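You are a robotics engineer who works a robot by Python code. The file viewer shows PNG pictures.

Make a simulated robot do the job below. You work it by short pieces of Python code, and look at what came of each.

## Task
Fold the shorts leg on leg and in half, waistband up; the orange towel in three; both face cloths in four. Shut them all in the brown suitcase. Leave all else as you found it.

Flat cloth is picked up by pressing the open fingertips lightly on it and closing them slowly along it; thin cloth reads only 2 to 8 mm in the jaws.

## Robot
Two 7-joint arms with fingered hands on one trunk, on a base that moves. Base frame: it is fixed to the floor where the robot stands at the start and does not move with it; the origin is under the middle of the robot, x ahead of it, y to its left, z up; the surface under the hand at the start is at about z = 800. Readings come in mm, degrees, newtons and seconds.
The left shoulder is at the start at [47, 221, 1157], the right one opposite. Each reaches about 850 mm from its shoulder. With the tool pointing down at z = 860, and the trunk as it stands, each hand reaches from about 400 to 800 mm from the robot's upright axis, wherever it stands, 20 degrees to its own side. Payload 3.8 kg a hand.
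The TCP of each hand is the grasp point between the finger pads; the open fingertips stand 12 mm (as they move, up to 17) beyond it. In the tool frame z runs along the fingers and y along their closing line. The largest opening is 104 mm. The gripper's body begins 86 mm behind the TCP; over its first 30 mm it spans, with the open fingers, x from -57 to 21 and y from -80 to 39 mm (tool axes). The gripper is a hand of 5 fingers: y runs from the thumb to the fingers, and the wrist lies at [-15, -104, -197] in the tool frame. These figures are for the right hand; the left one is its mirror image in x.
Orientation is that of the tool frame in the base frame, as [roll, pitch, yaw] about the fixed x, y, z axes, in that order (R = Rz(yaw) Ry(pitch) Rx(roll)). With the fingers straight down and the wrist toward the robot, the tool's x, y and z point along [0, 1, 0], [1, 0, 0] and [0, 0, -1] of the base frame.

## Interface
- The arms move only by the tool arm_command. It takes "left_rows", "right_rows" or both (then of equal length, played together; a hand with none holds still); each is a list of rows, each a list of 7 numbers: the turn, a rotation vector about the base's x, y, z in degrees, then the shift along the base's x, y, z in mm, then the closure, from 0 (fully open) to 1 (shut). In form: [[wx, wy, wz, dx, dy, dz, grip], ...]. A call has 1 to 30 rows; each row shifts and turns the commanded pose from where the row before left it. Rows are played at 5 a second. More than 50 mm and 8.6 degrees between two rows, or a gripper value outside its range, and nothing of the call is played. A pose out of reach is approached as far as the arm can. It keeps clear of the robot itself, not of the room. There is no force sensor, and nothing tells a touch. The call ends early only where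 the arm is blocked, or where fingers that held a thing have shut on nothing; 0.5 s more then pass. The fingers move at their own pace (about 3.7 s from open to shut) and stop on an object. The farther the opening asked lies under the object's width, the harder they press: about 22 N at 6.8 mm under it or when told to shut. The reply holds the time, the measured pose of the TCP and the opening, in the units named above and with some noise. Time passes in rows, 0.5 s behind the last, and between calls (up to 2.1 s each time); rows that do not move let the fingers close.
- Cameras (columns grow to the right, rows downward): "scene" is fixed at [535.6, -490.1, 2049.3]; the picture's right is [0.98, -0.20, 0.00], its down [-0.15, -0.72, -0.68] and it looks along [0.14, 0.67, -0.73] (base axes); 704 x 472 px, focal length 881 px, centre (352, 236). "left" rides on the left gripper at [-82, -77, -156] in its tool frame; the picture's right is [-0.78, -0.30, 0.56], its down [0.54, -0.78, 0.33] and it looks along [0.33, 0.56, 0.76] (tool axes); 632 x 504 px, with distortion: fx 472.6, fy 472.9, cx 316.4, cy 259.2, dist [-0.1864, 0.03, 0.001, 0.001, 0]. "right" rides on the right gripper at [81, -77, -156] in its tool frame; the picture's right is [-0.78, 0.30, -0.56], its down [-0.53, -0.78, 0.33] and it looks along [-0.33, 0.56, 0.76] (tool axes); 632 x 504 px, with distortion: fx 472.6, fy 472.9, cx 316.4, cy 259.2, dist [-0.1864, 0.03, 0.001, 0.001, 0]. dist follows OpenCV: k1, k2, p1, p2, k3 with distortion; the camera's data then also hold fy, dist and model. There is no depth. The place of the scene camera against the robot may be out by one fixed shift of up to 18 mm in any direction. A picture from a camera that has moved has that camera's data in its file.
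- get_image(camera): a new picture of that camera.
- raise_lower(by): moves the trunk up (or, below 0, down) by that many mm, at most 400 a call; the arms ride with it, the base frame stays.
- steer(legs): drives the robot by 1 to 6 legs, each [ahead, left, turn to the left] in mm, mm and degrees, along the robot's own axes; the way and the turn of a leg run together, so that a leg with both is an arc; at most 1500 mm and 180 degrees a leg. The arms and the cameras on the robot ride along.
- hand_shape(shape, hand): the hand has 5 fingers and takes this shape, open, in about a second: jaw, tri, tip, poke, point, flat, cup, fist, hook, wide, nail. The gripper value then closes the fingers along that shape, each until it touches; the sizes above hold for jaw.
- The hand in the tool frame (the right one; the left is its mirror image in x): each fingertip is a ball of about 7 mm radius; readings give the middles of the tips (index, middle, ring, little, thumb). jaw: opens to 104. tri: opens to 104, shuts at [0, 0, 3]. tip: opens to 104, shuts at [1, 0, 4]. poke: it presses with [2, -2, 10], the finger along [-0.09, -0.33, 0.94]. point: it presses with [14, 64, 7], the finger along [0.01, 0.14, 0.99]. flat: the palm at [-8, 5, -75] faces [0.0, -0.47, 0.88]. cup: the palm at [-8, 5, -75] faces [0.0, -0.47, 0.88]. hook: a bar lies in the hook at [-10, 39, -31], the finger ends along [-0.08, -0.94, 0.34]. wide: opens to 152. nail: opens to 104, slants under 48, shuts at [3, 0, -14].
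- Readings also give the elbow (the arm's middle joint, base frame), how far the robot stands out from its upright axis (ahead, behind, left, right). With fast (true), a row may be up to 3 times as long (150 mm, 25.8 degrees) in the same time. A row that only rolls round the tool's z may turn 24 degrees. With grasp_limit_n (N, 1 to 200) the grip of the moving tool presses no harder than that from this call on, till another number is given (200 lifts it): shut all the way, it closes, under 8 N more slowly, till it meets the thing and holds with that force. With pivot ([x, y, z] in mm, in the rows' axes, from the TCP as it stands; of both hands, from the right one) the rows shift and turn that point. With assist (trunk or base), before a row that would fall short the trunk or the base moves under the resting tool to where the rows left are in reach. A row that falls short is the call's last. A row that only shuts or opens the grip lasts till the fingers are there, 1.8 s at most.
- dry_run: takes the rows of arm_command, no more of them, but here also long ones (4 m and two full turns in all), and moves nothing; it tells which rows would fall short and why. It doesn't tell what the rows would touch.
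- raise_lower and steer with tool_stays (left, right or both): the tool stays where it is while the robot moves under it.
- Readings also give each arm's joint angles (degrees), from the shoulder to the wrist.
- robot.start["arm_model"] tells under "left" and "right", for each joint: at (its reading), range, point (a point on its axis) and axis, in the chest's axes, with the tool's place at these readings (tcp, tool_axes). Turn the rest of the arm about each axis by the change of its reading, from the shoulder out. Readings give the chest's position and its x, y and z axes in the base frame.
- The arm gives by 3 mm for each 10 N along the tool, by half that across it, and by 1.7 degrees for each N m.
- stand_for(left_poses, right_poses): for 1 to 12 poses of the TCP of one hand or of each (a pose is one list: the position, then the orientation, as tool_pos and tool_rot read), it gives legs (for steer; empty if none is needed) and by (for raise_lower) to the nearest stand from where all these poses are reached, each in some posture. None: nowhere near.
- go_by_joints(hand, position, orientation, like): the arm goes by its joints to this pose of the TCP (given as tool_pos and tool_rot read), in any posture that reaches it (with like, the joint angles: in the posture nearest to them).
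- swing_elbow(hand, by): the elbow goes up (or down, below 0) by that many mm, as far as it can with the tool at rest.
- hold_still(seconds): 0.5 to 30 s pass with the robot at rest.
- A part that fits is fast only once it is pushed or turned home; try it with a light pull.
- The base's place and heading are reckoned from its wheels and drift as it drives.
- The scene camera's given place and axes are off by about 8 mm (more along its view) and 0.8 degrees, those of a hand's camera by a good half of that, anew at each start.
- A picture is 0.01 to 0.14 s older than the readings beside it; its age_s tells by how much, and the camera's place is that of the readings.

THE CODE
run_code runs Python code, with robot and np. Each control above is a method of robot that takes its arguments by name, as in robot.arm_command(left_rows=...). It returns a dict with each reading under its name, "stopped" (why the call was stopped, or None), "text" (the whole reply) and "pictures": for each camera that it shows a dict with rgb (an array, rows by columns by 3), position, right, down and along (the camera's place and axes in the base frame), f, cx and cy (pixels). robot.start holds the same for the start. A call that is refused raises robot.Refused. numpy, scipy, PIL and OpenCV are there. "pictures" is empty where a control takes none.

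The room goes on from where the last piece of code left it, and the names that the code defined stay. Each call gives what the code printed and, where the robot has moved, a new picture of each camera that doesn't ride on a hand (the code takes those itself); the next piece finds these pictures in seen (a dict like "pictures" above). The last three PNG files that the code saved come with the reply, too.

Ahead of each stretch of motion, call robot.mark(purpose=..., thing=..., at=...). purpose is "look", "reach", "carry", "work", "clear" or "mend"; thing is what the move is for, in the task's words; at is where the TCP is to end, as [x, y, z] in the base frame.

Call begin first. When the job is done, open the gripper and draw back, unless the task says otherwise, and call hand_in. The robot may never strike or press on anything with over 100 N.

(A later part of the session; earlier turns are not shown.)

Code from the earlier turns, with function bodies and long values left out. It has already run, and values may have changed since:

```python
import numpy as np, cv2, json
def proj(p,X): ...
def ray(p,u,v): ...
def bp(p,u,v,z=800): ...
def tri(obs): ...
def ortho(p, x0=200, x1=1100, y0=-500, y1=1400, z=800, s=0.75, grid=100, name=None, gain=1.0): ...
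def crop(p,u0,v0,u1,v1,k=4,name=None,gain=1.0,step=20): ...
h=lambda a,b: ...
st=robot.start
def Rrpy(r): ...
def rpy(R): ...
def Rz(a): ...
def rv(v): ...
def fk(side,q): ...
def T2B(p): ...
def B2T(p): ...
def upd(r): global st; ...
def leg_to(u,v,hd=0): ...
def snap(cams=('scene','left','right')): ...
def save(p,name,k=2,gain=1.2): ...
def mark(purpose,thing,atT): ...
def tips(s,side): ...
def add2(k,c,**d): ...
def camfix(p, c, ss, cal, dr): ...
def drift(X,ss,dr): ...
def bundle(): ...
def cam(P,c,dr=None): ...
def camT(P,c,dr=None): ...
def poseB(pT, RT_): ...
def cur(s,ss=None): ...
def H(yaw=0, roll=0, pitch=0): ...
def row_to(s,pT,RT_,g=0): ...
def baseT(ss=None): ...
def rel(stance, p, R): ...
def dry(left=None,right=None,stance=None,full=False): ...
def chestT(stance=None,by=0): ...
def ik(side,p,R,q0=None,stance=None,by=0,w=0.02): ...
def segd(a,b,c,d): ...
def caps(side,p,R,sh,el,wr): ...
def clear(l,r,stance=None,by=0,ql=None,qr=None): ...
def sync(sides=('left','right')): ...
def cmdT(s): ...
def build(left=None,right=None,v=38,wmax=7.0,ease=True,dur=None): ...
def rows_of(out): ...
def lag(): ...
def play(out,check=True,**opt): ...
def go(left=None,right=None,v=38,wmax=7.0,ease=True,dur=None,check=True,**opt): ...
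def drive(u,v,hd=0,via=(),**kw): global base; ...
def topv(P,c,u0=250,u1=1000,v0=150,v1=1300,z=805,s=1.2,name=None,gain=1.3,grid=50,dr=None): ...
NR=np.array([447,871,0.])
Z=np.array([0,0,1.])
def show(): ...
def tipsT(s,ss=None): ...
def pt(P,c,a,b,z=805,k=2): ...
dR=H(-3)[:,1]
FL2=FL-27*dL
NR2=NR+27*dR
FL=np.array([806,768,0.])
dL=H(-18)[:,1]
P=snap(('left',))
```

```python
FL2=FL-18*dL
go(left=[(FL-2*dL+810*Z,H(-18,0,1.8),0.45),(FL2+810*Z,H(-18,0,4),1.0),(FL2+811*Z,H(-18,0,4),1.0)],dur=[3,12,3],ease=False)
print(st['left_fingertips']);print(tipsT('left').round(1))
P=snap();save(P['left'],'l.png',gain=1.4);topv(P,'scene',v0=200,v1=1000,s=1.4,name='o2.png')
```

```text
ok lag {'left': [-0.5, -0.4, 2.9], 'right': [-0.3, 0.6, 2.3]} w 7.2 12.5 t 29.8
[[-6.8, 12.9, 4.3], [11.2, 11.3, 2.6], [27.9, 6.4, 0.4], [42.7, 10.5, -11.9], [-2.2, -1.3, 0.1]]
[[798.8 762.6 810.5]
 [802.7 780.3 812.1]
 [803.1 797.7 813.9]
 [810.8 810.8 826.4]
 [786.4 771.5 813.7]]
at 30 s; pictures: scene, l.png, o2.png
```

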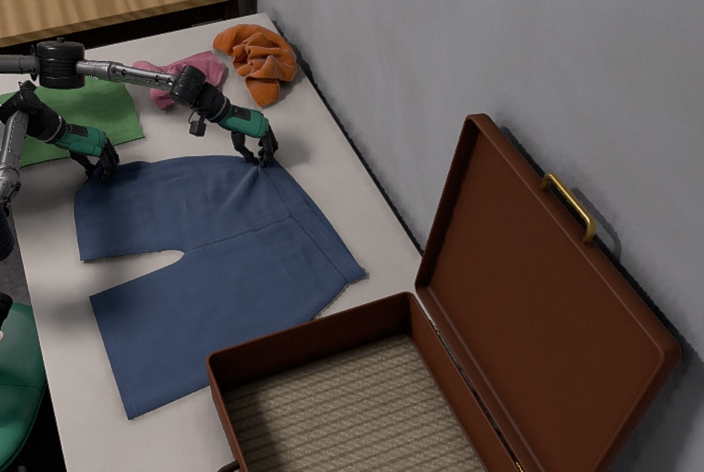

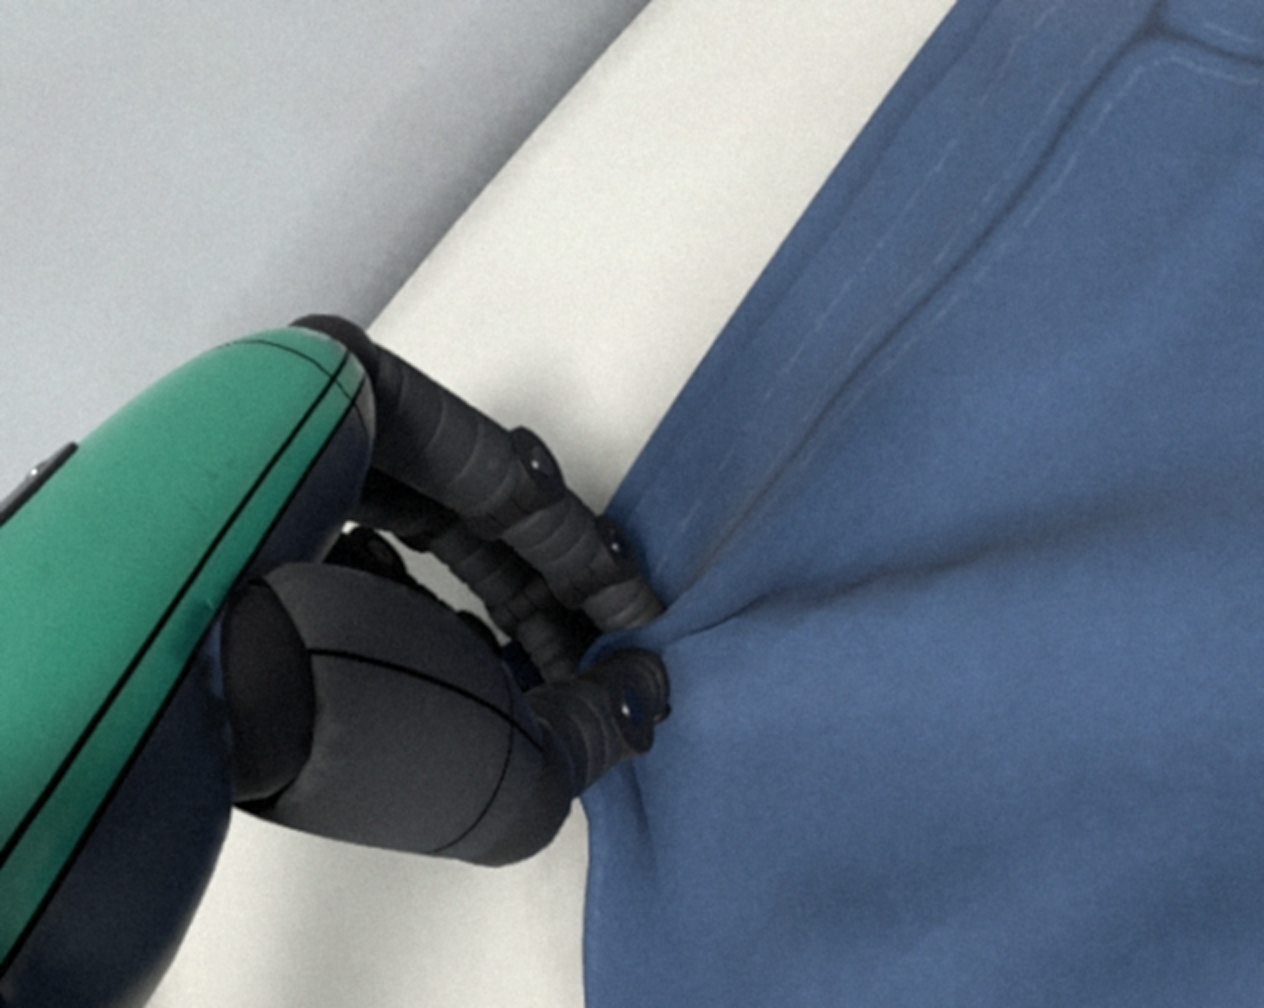

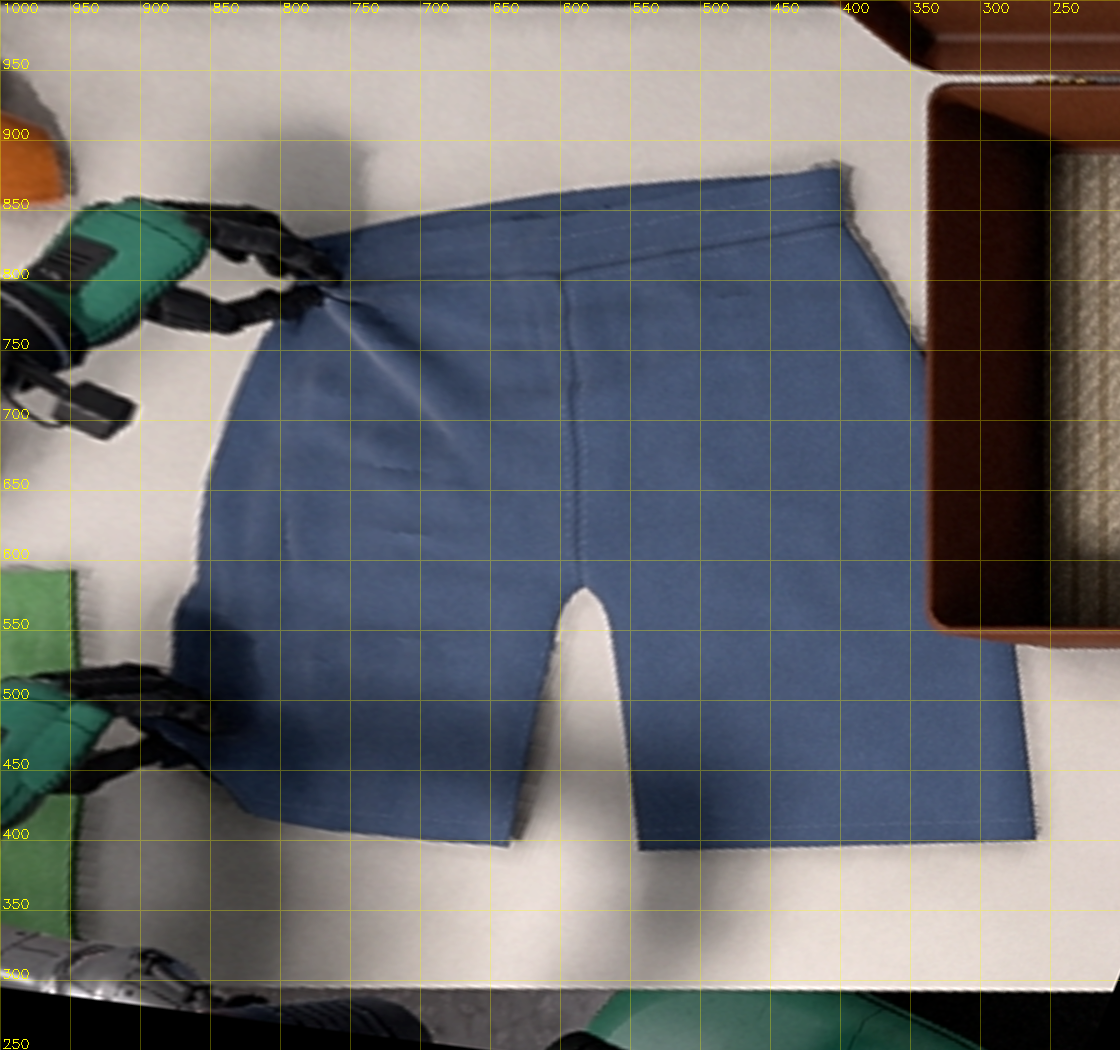

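```python
mark('work','shorts',[805,425,830])
go(left=[([792,765,855],H(-18,3,6)),([798,735,905],H(-15,12,12))],right=[([475,845,880],H(-3,5,0)),([476,715,985],H(0,25,0))],v=32)
show()
P=snap();save(P['left'],'l.png',gain=1.4);save(P['right'],'r.png',gain=1.5);save(P['scene'],'s.png',gain=1.4)
```

```text
ok lag {'left': [-0.4, 0.5, 0.6], 'right': [0.3, 0.6, 0.7]} w 3.0 12.2 t 32.2
left T [797.6 735.5 905.6] rpyT [168.3 -11.9  74.9] w 3.0 elbowT [ 472. 1014.  996.] q [101, 19, -64, 58, 31, -76, 39]
right T [476.3 715.6 985.7] rpyT [-180.   -25.2   90. ] w 12.2 elbowT [ 146.  419. 1026.] q [106, 40, -65, 110, -94, 71, -125]
base [ -1.7 913.1 -25.1] chest z 1029.6 travel [-114.0, 343.0] t 32.2
at 32 s; pictures: scene, l.png, r.png, s.png
```

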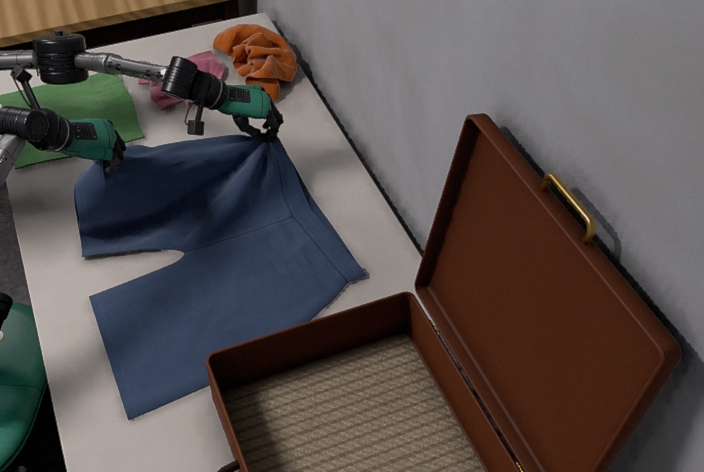

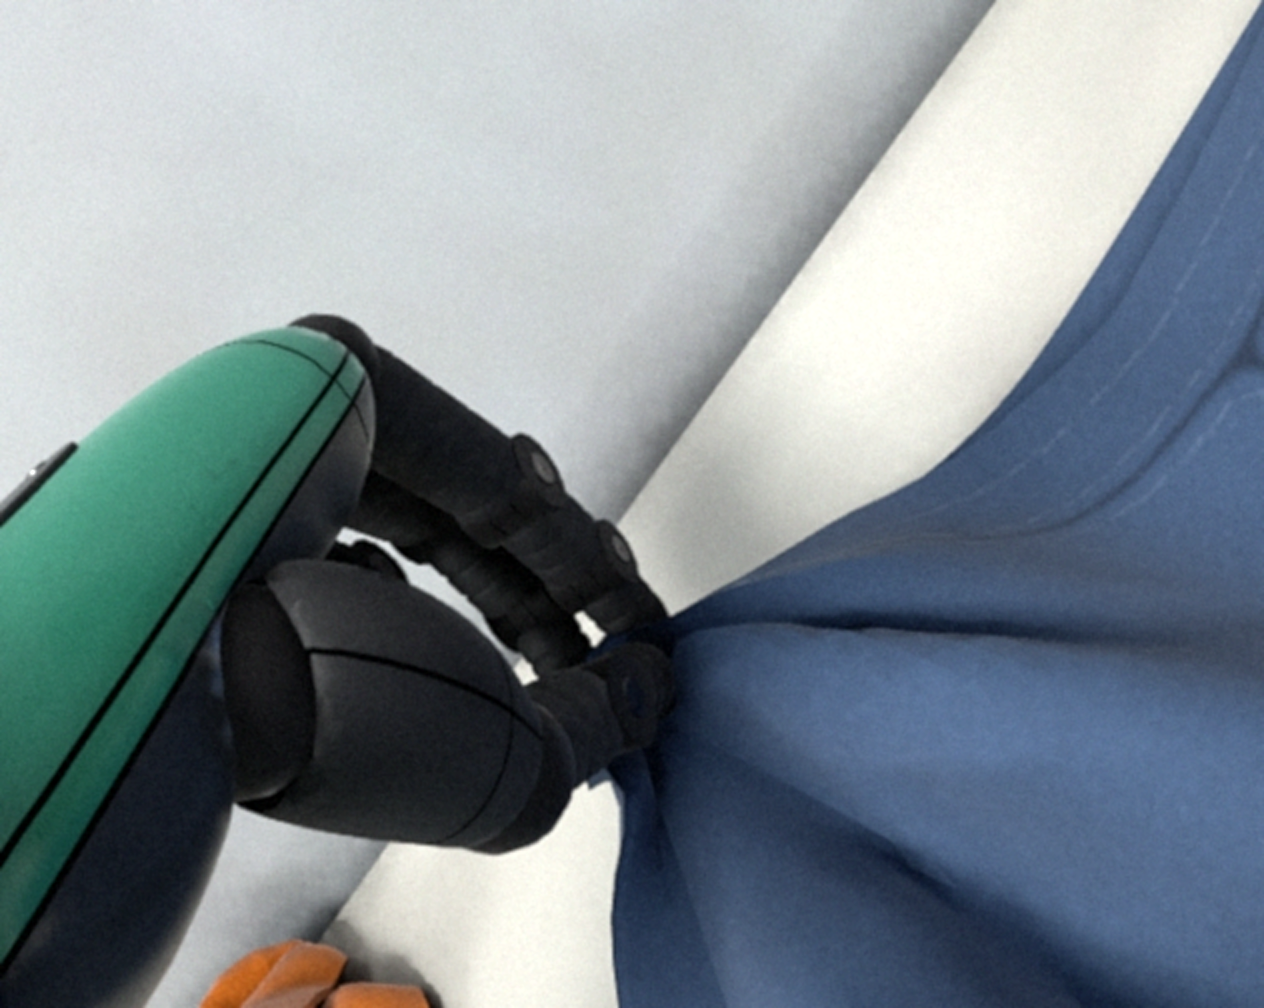

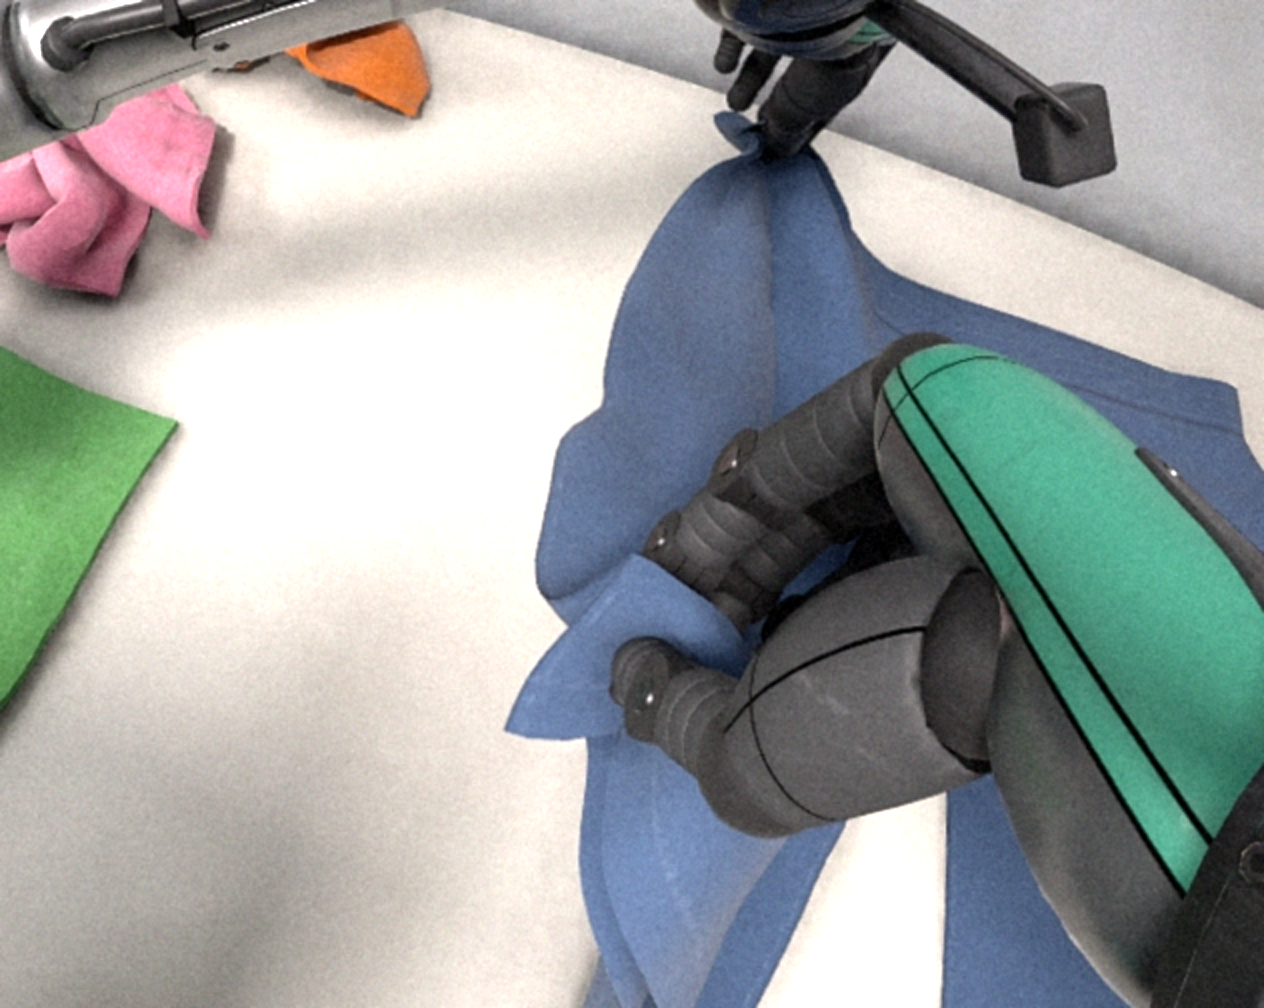

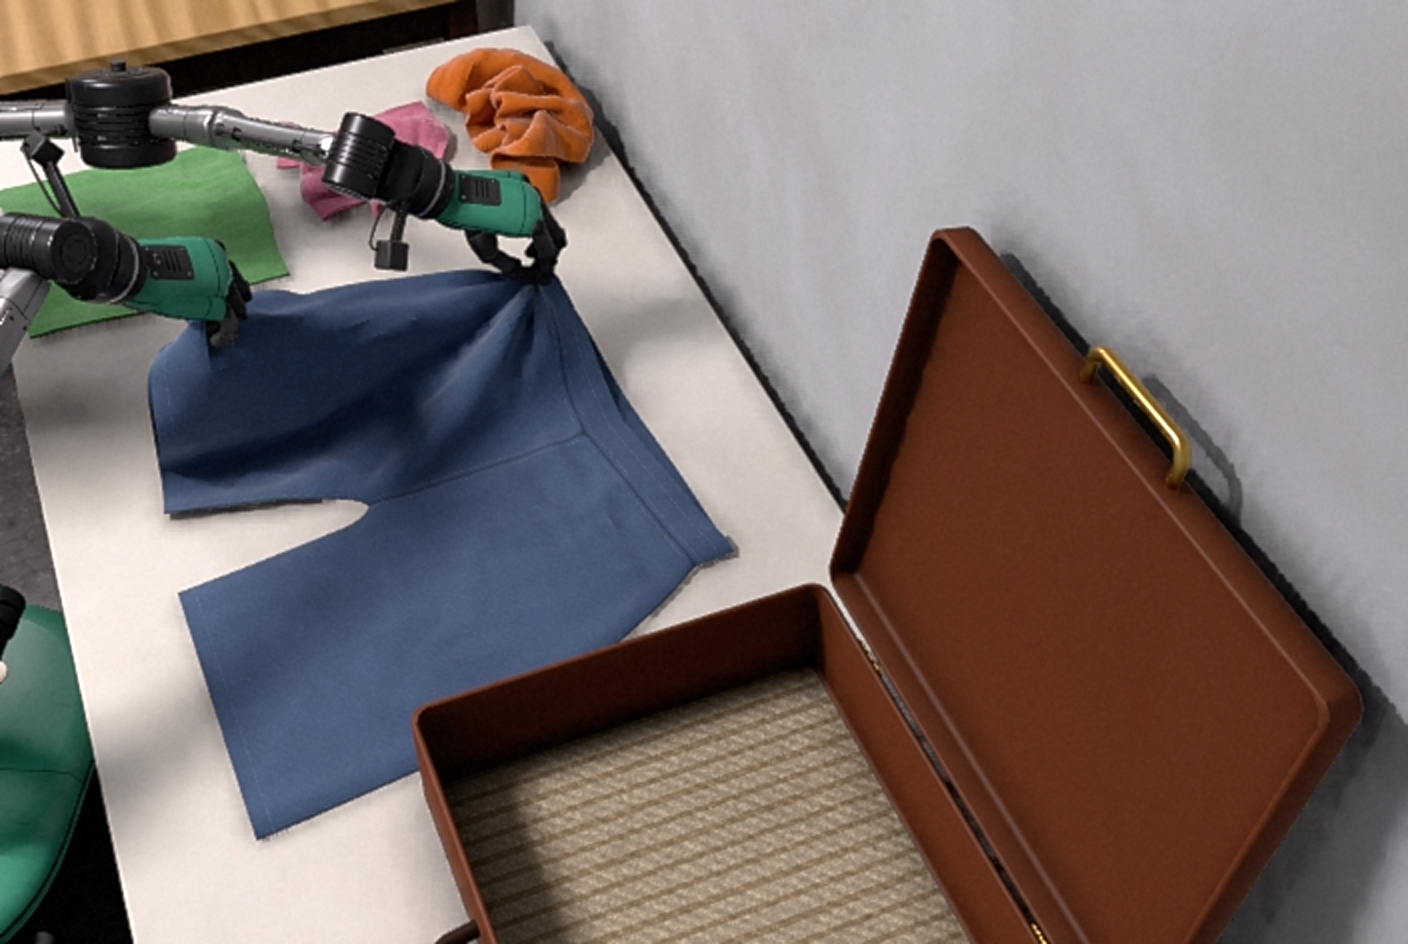

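```python
b=baseT();drive(b[0]+3,b[1]-265,b[2])
show()
P=snap();save(P['left'],'l.png',gain=1.4);save(P['right'],'r.png',gain=1.5);save(P['scene'],'s.png',gain=1.4)
```

```text
legs [[114.9, -238.8, 0.0]] base [ 10.6 647.3 -25.1] t 35.2
left T [801.3 470.2 905.3] rpyT [168.1 -12.   74.9] w 1.9 elbowT [476. 749. 996.] q [100, 19, -64, 58, 31, -76, 39]
right T [480.  450.2 985.1] rpyT [-179.9  -25.1   90. ] w 12.2 elbowT [ 150.  153. 1026.] q [106, 40, -65, 111, -95, 71, -125]
base [ 10.6 647.3 -25.1] chest z 1029.7 travel [-113.0, 343.0] t 35.2
at 35 s; pictures: scene, l.png, r.png, s.png
```

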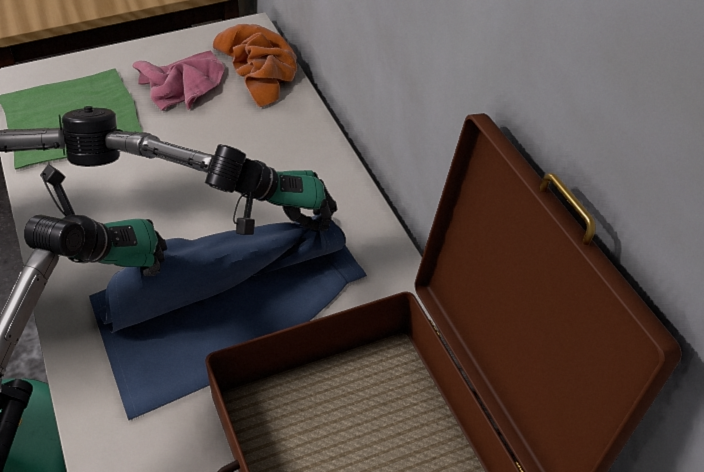

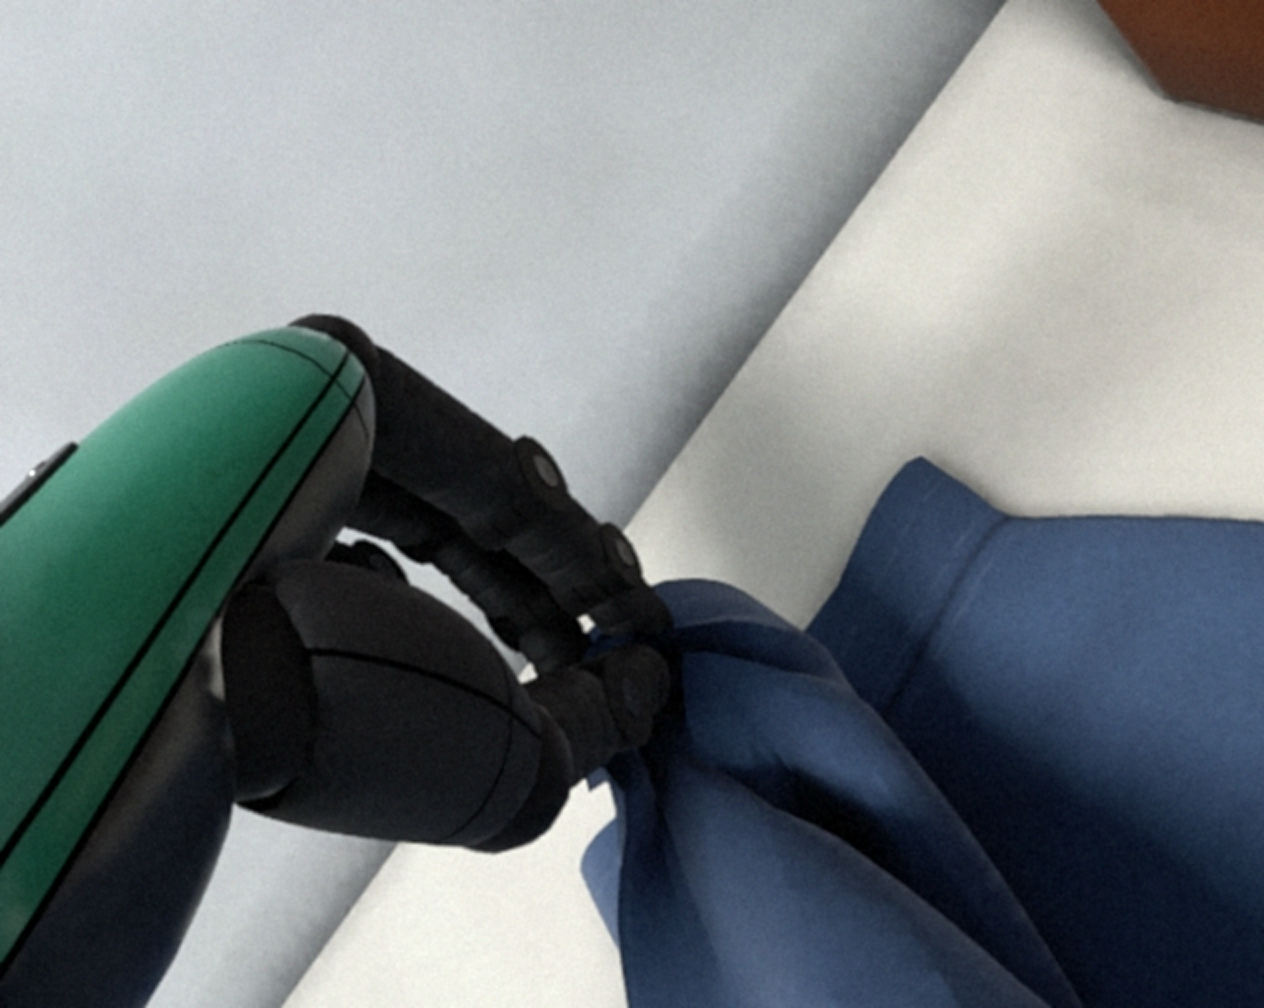

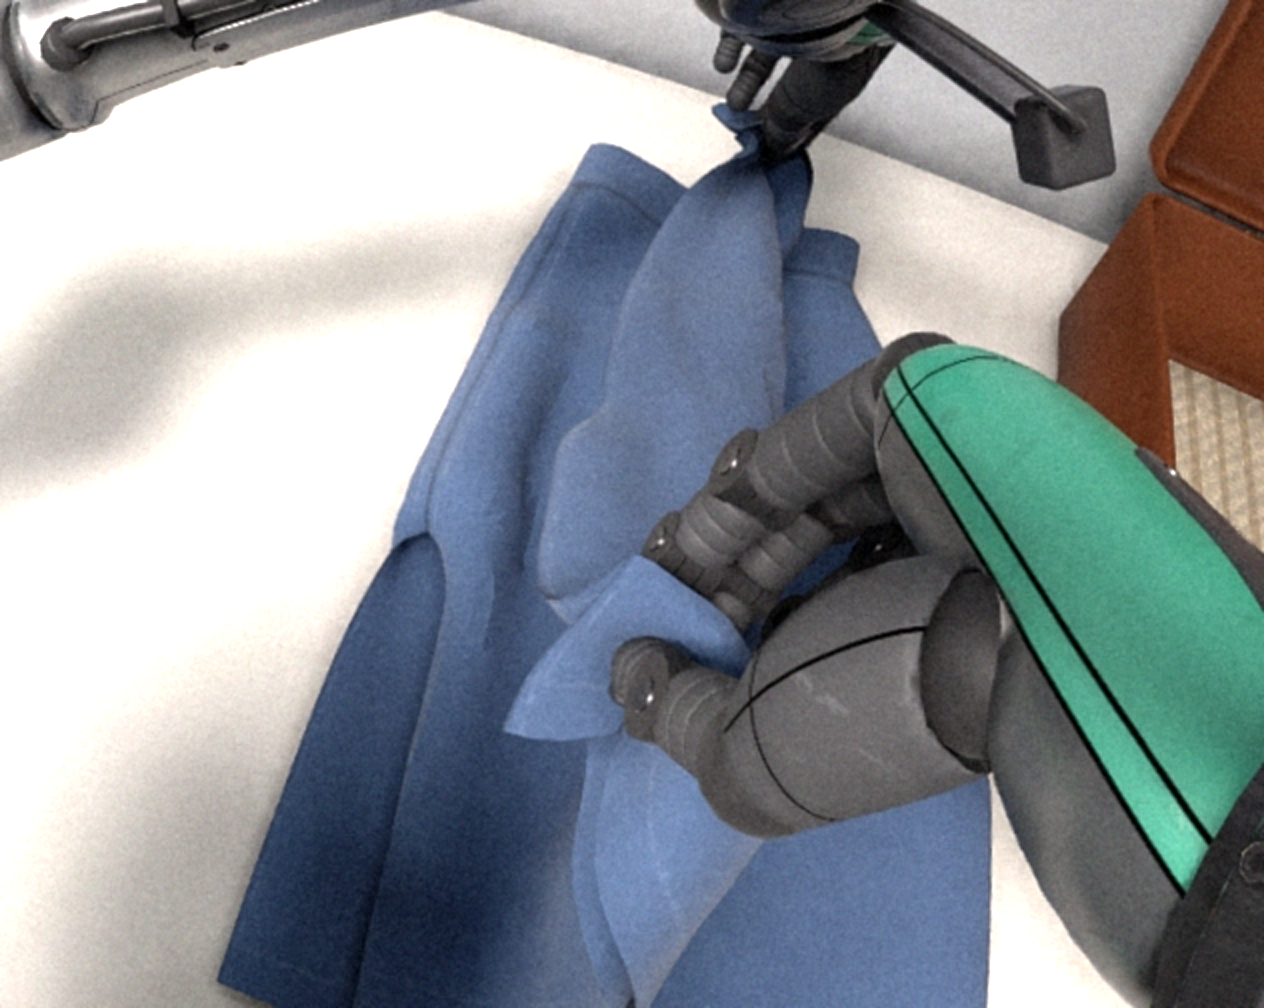

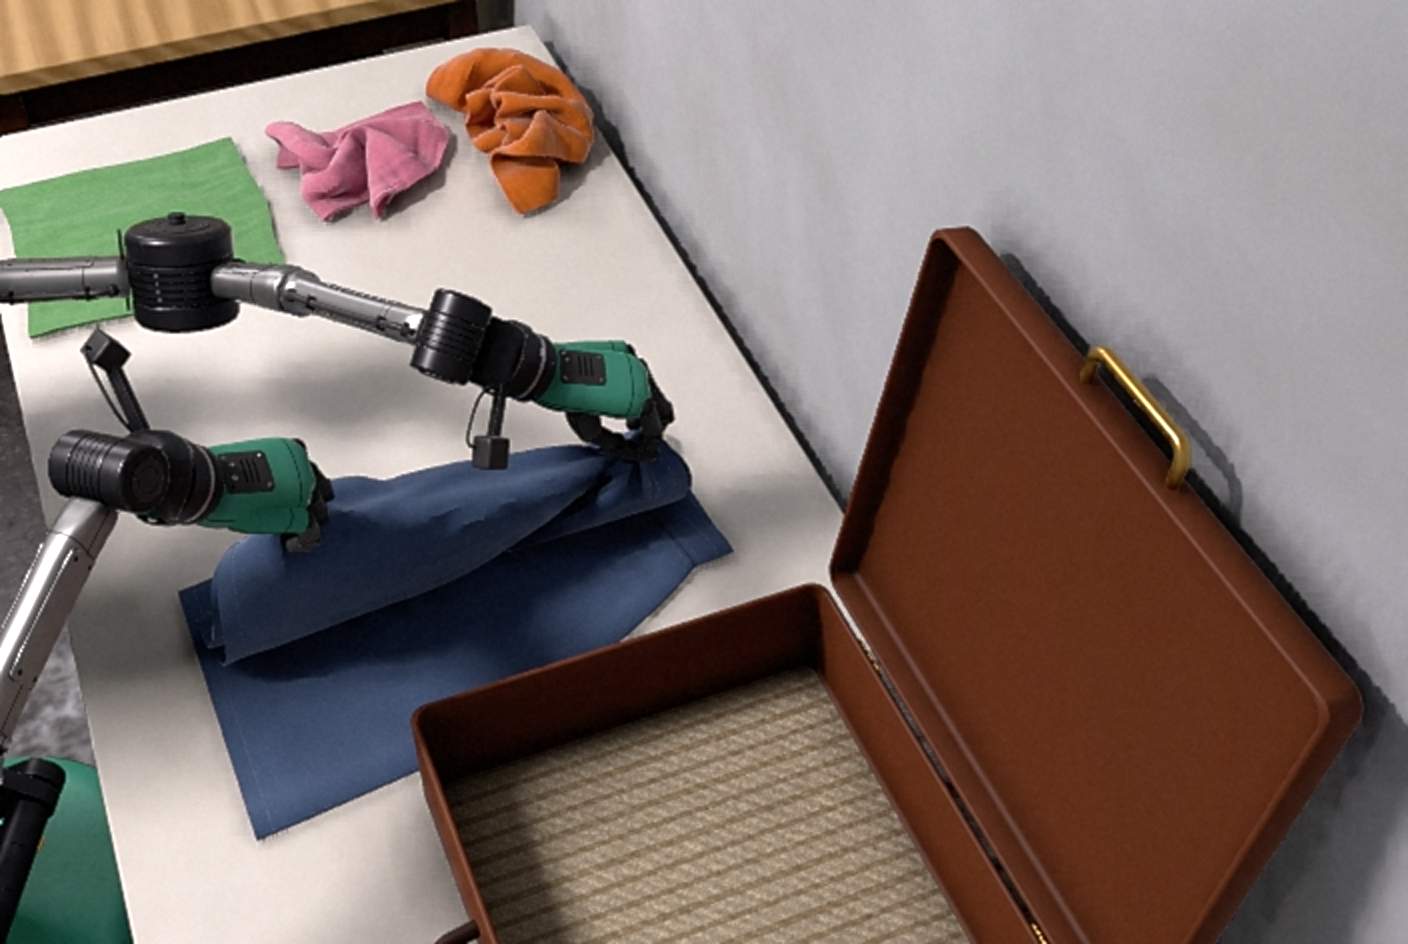

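```python
topv(P,'right',u0=300,u1=1000,v0=200,v1=800,z=810,s=1.5,name='o1.png',gain=1.4)
topv(P,'scene',u0=300,u1=1000,v0=200,v1=800,z=805,s=1.5,name='o2.png',gain=1.8)
print('waistR L',pt(P,'left',921,457,806),'R',pt(P,'right',858,241,806),'scene',pt(P,'scene',733,551,806))
print('hemRi R',pt(P,'right',219,979,805),'scene',pt(P,'scene',179,593,805))
print('hemR scene',pt(P,'scene',258,838,805))
```

```text
waistR L [878.  401.5 806. ] R [880.9 402.2 806. ] scene [879.3 398.5 806. ]
hemRi R [393.2 547.  805. ] scene [393.8 542.7 805. ]
hemR scene [401.8 261.6 805. ]
at 35 s; pictures: o1.png, o2.png
```

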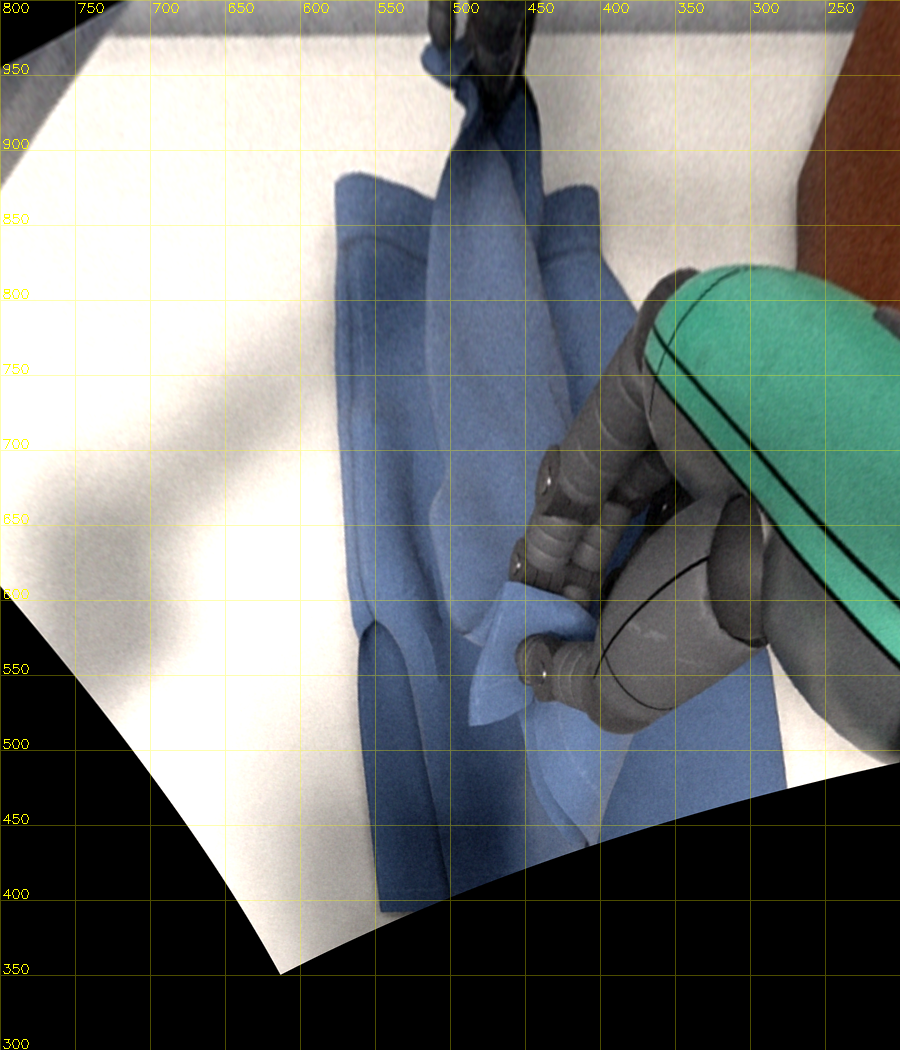

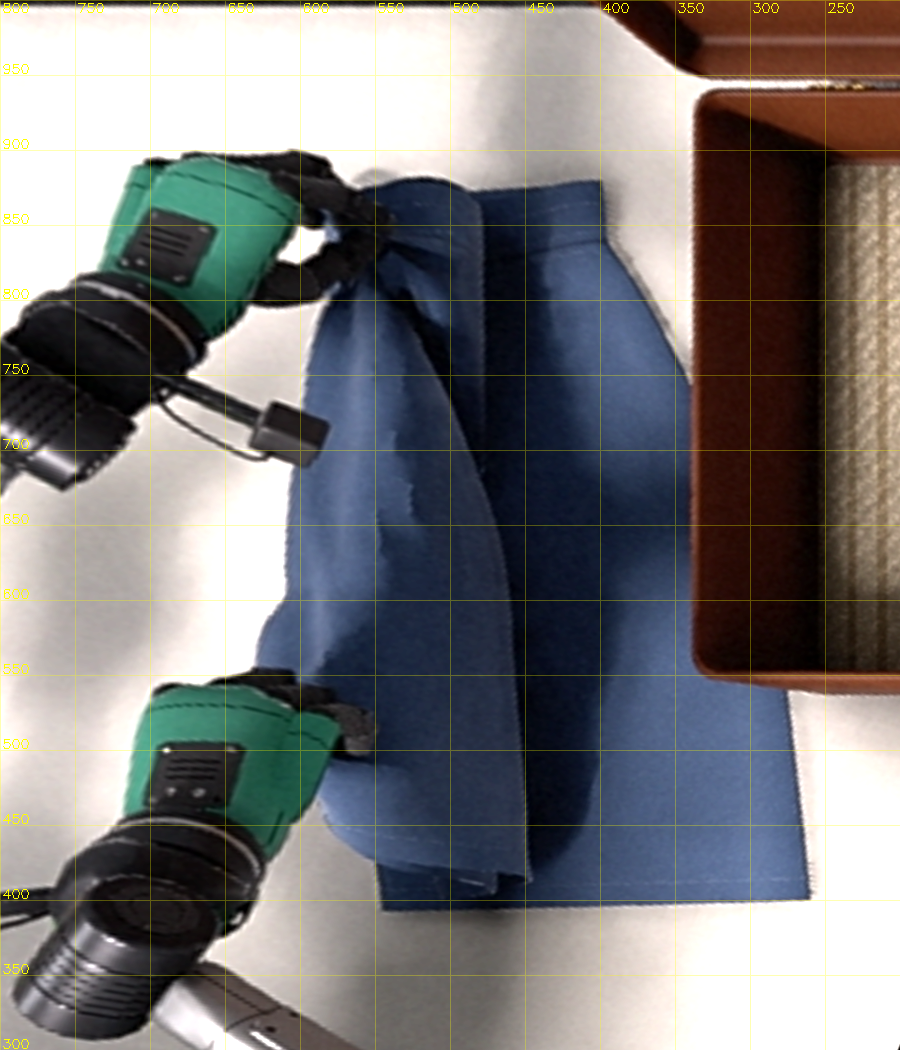

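```python
go(left=[([805,515,908],H(-12,15,12))],right=[([478,500,990],H(0,30,0))],v=20)
P=snap();save(P['right'],'r.png',gain=1.5)
topv(P,'right',u0=300,u1=1000,v0=200,v1=800,z=812,s=1.5,name='o1.png',gain=1.4)
topv(P,'scene',u0=300,u1=1000,v0=200,v1=800,z=805,s=1.5,name='o2.png',gain=1.8)
```

```text
ok lag {'left': [-0.3, -0.5, 0.0], 'right': [-0.3, -0.3, 0.1]} w 1.9 12.2 t 37.0
at 37 s; pictures: scene, r.png, o1.png, o2.png
```

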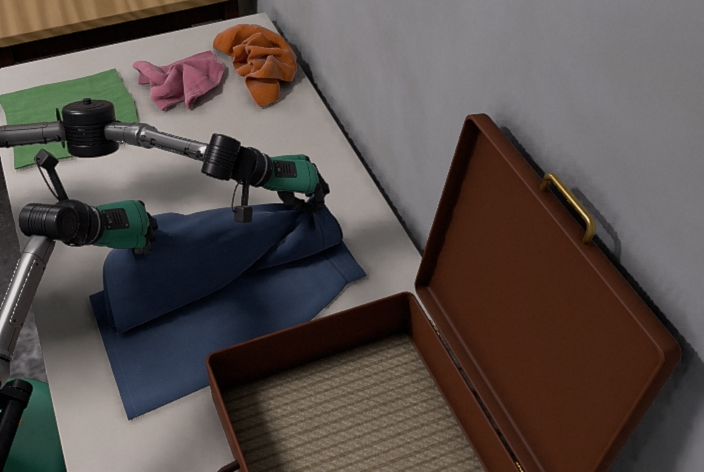

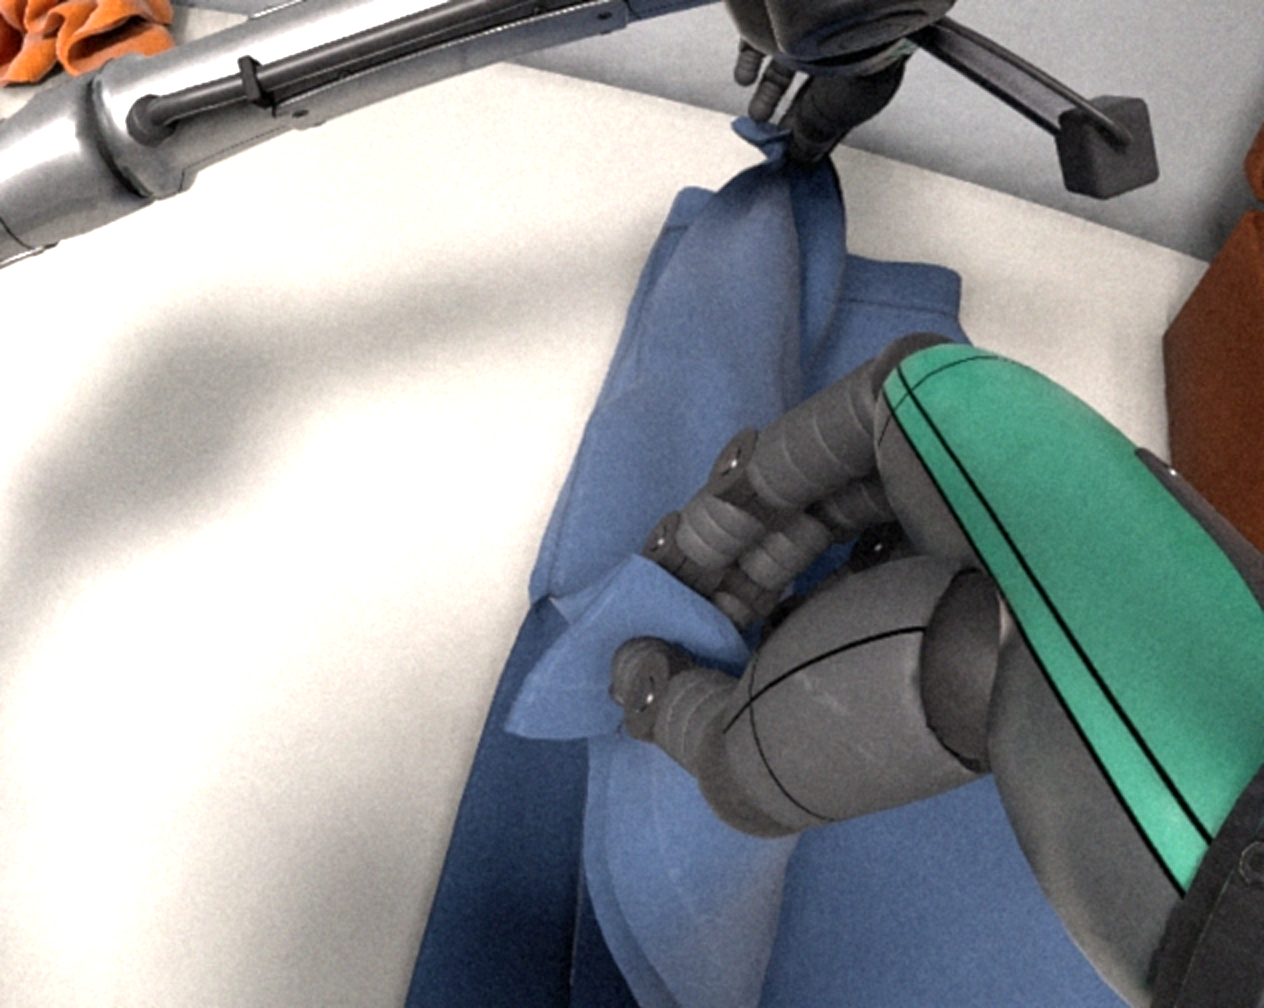

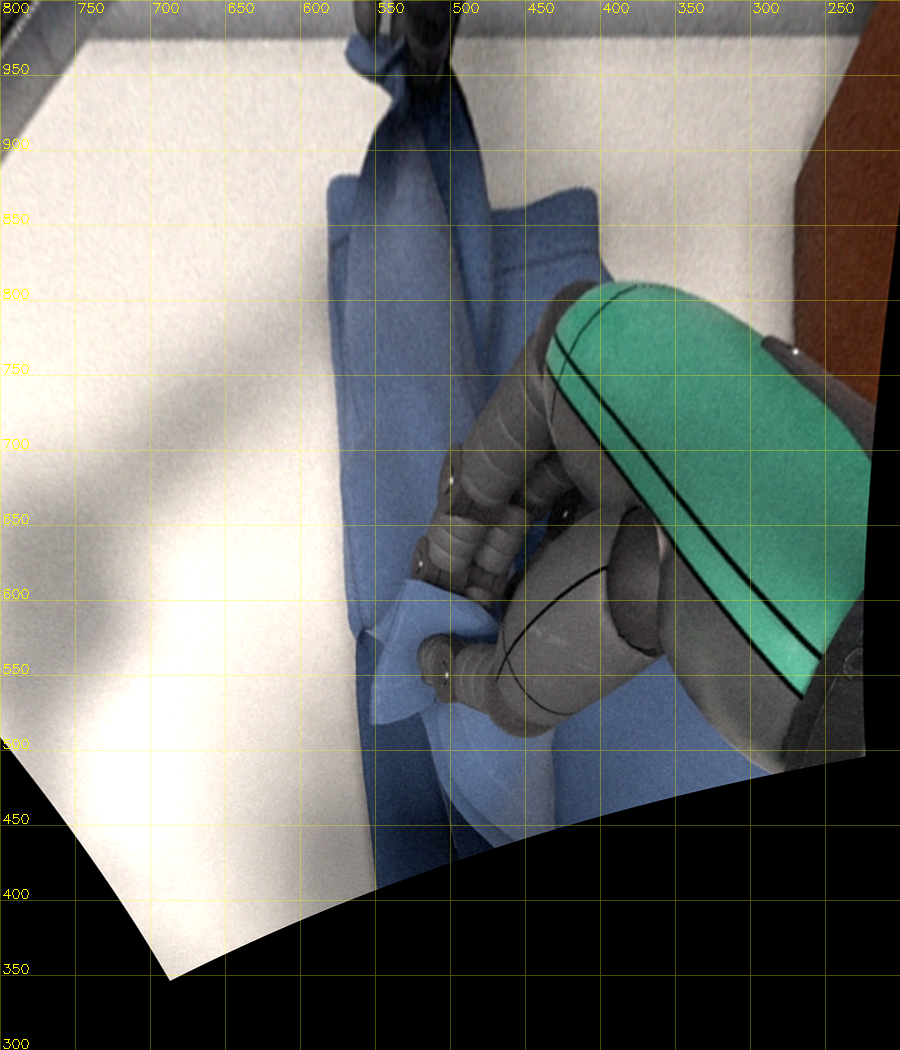

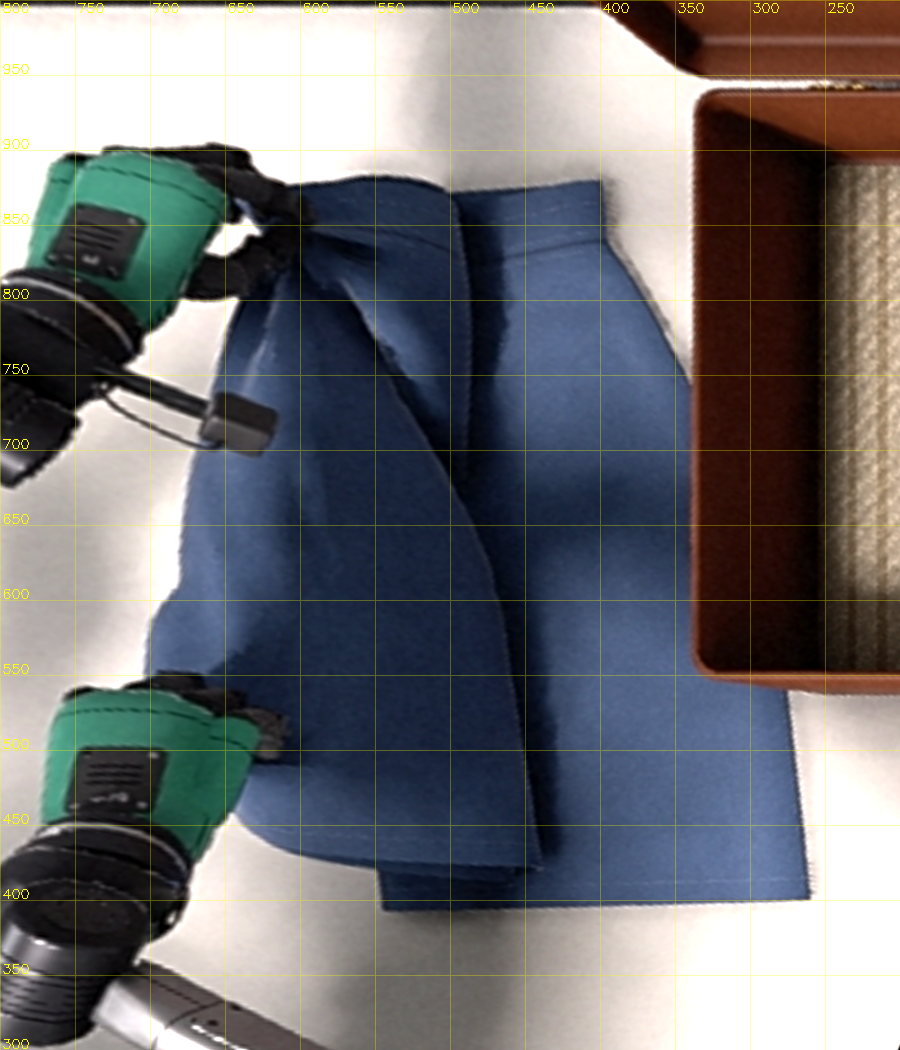

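```python
mark('mend','shorts',[805,510,900])
go(left=[([805,570,945],H(-12,18,12)),([803,640,955],H(-12,18,12))],right=[([476,560,1045],H(0,35,0)),([474,625,1062],H(0,35,0))],v=30)
P=snap()
topv(P,'right',u0=300,u1=1000,v0=200,v1=800,z=812,s=1.3,name='o1.png',gain=1.4)
save(P['scene'],'s.png',gain=1.5)
```

```text
ok lag {'left': [-0.5, -0.1, 1.0], 'right': [-0.1, 0.0, 0.3]} w 1.9 12.2 t 38.9
at 39 s; pictures: scene, o1.png, s.png
```

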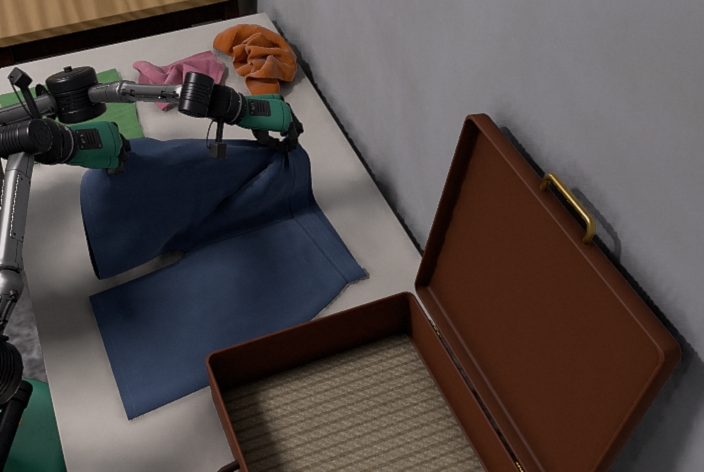

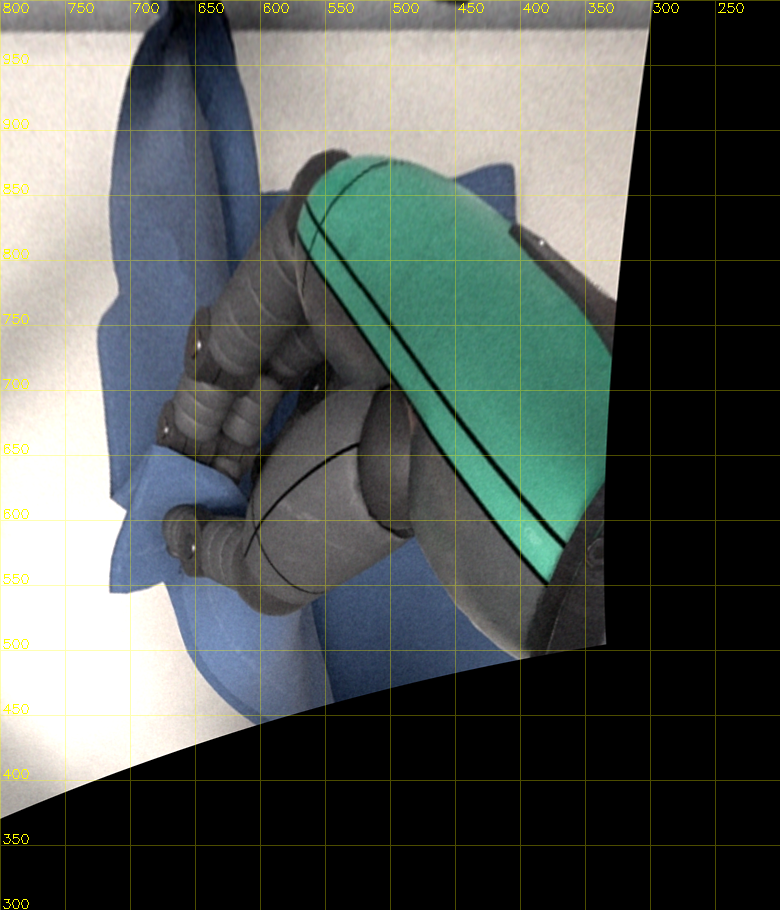

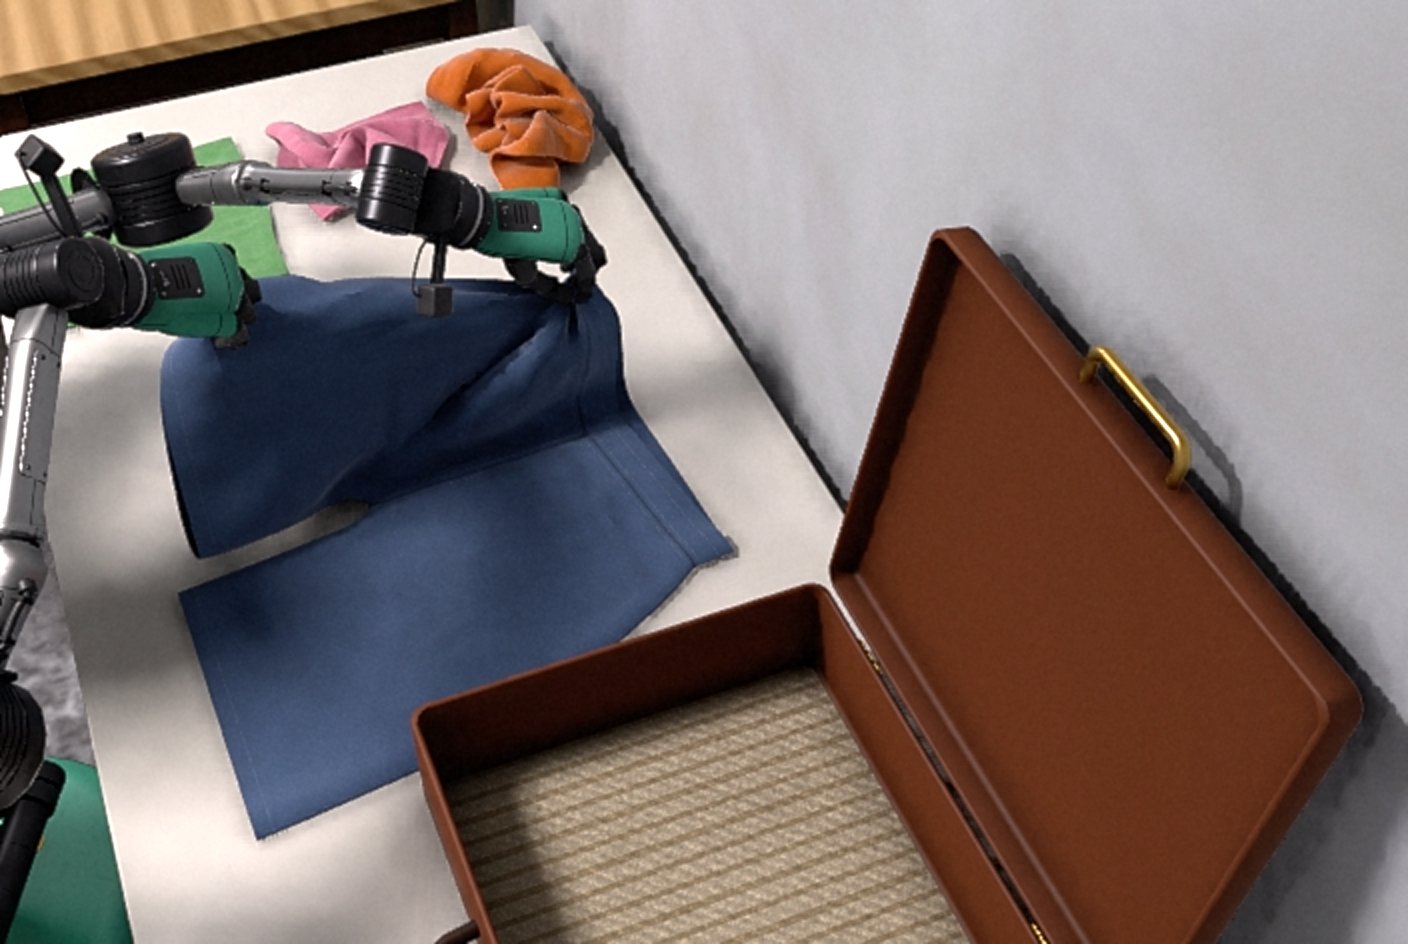

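```python
mark('work','shorts',[808,500,885])
go(left=[([805,570,915],H(-12,22,12)),([808,503,888],H(-10,28,12))],right=[([474,560,1005],H(0,38,0)),([472,465,950],H(0,45,0))],v=26)
P=snap()
topv(P,'right',u0=300,u1=1000,v0=200,v1=800,z=812,s=1.3,name='o1.png',gain=1.4)
save(P['scene'],'s.png',gain=1.5);save(P['right'],'r.png',gain=1.5)
```

```text
ok lag {'left': [-0.7, -0.7, 0.4], 'right': [-0.8, -0.5, 0.9]} w 1.9 11.4 t 41.3
at 41 s; pictures: scene, o1.png, s.png, r.png
```

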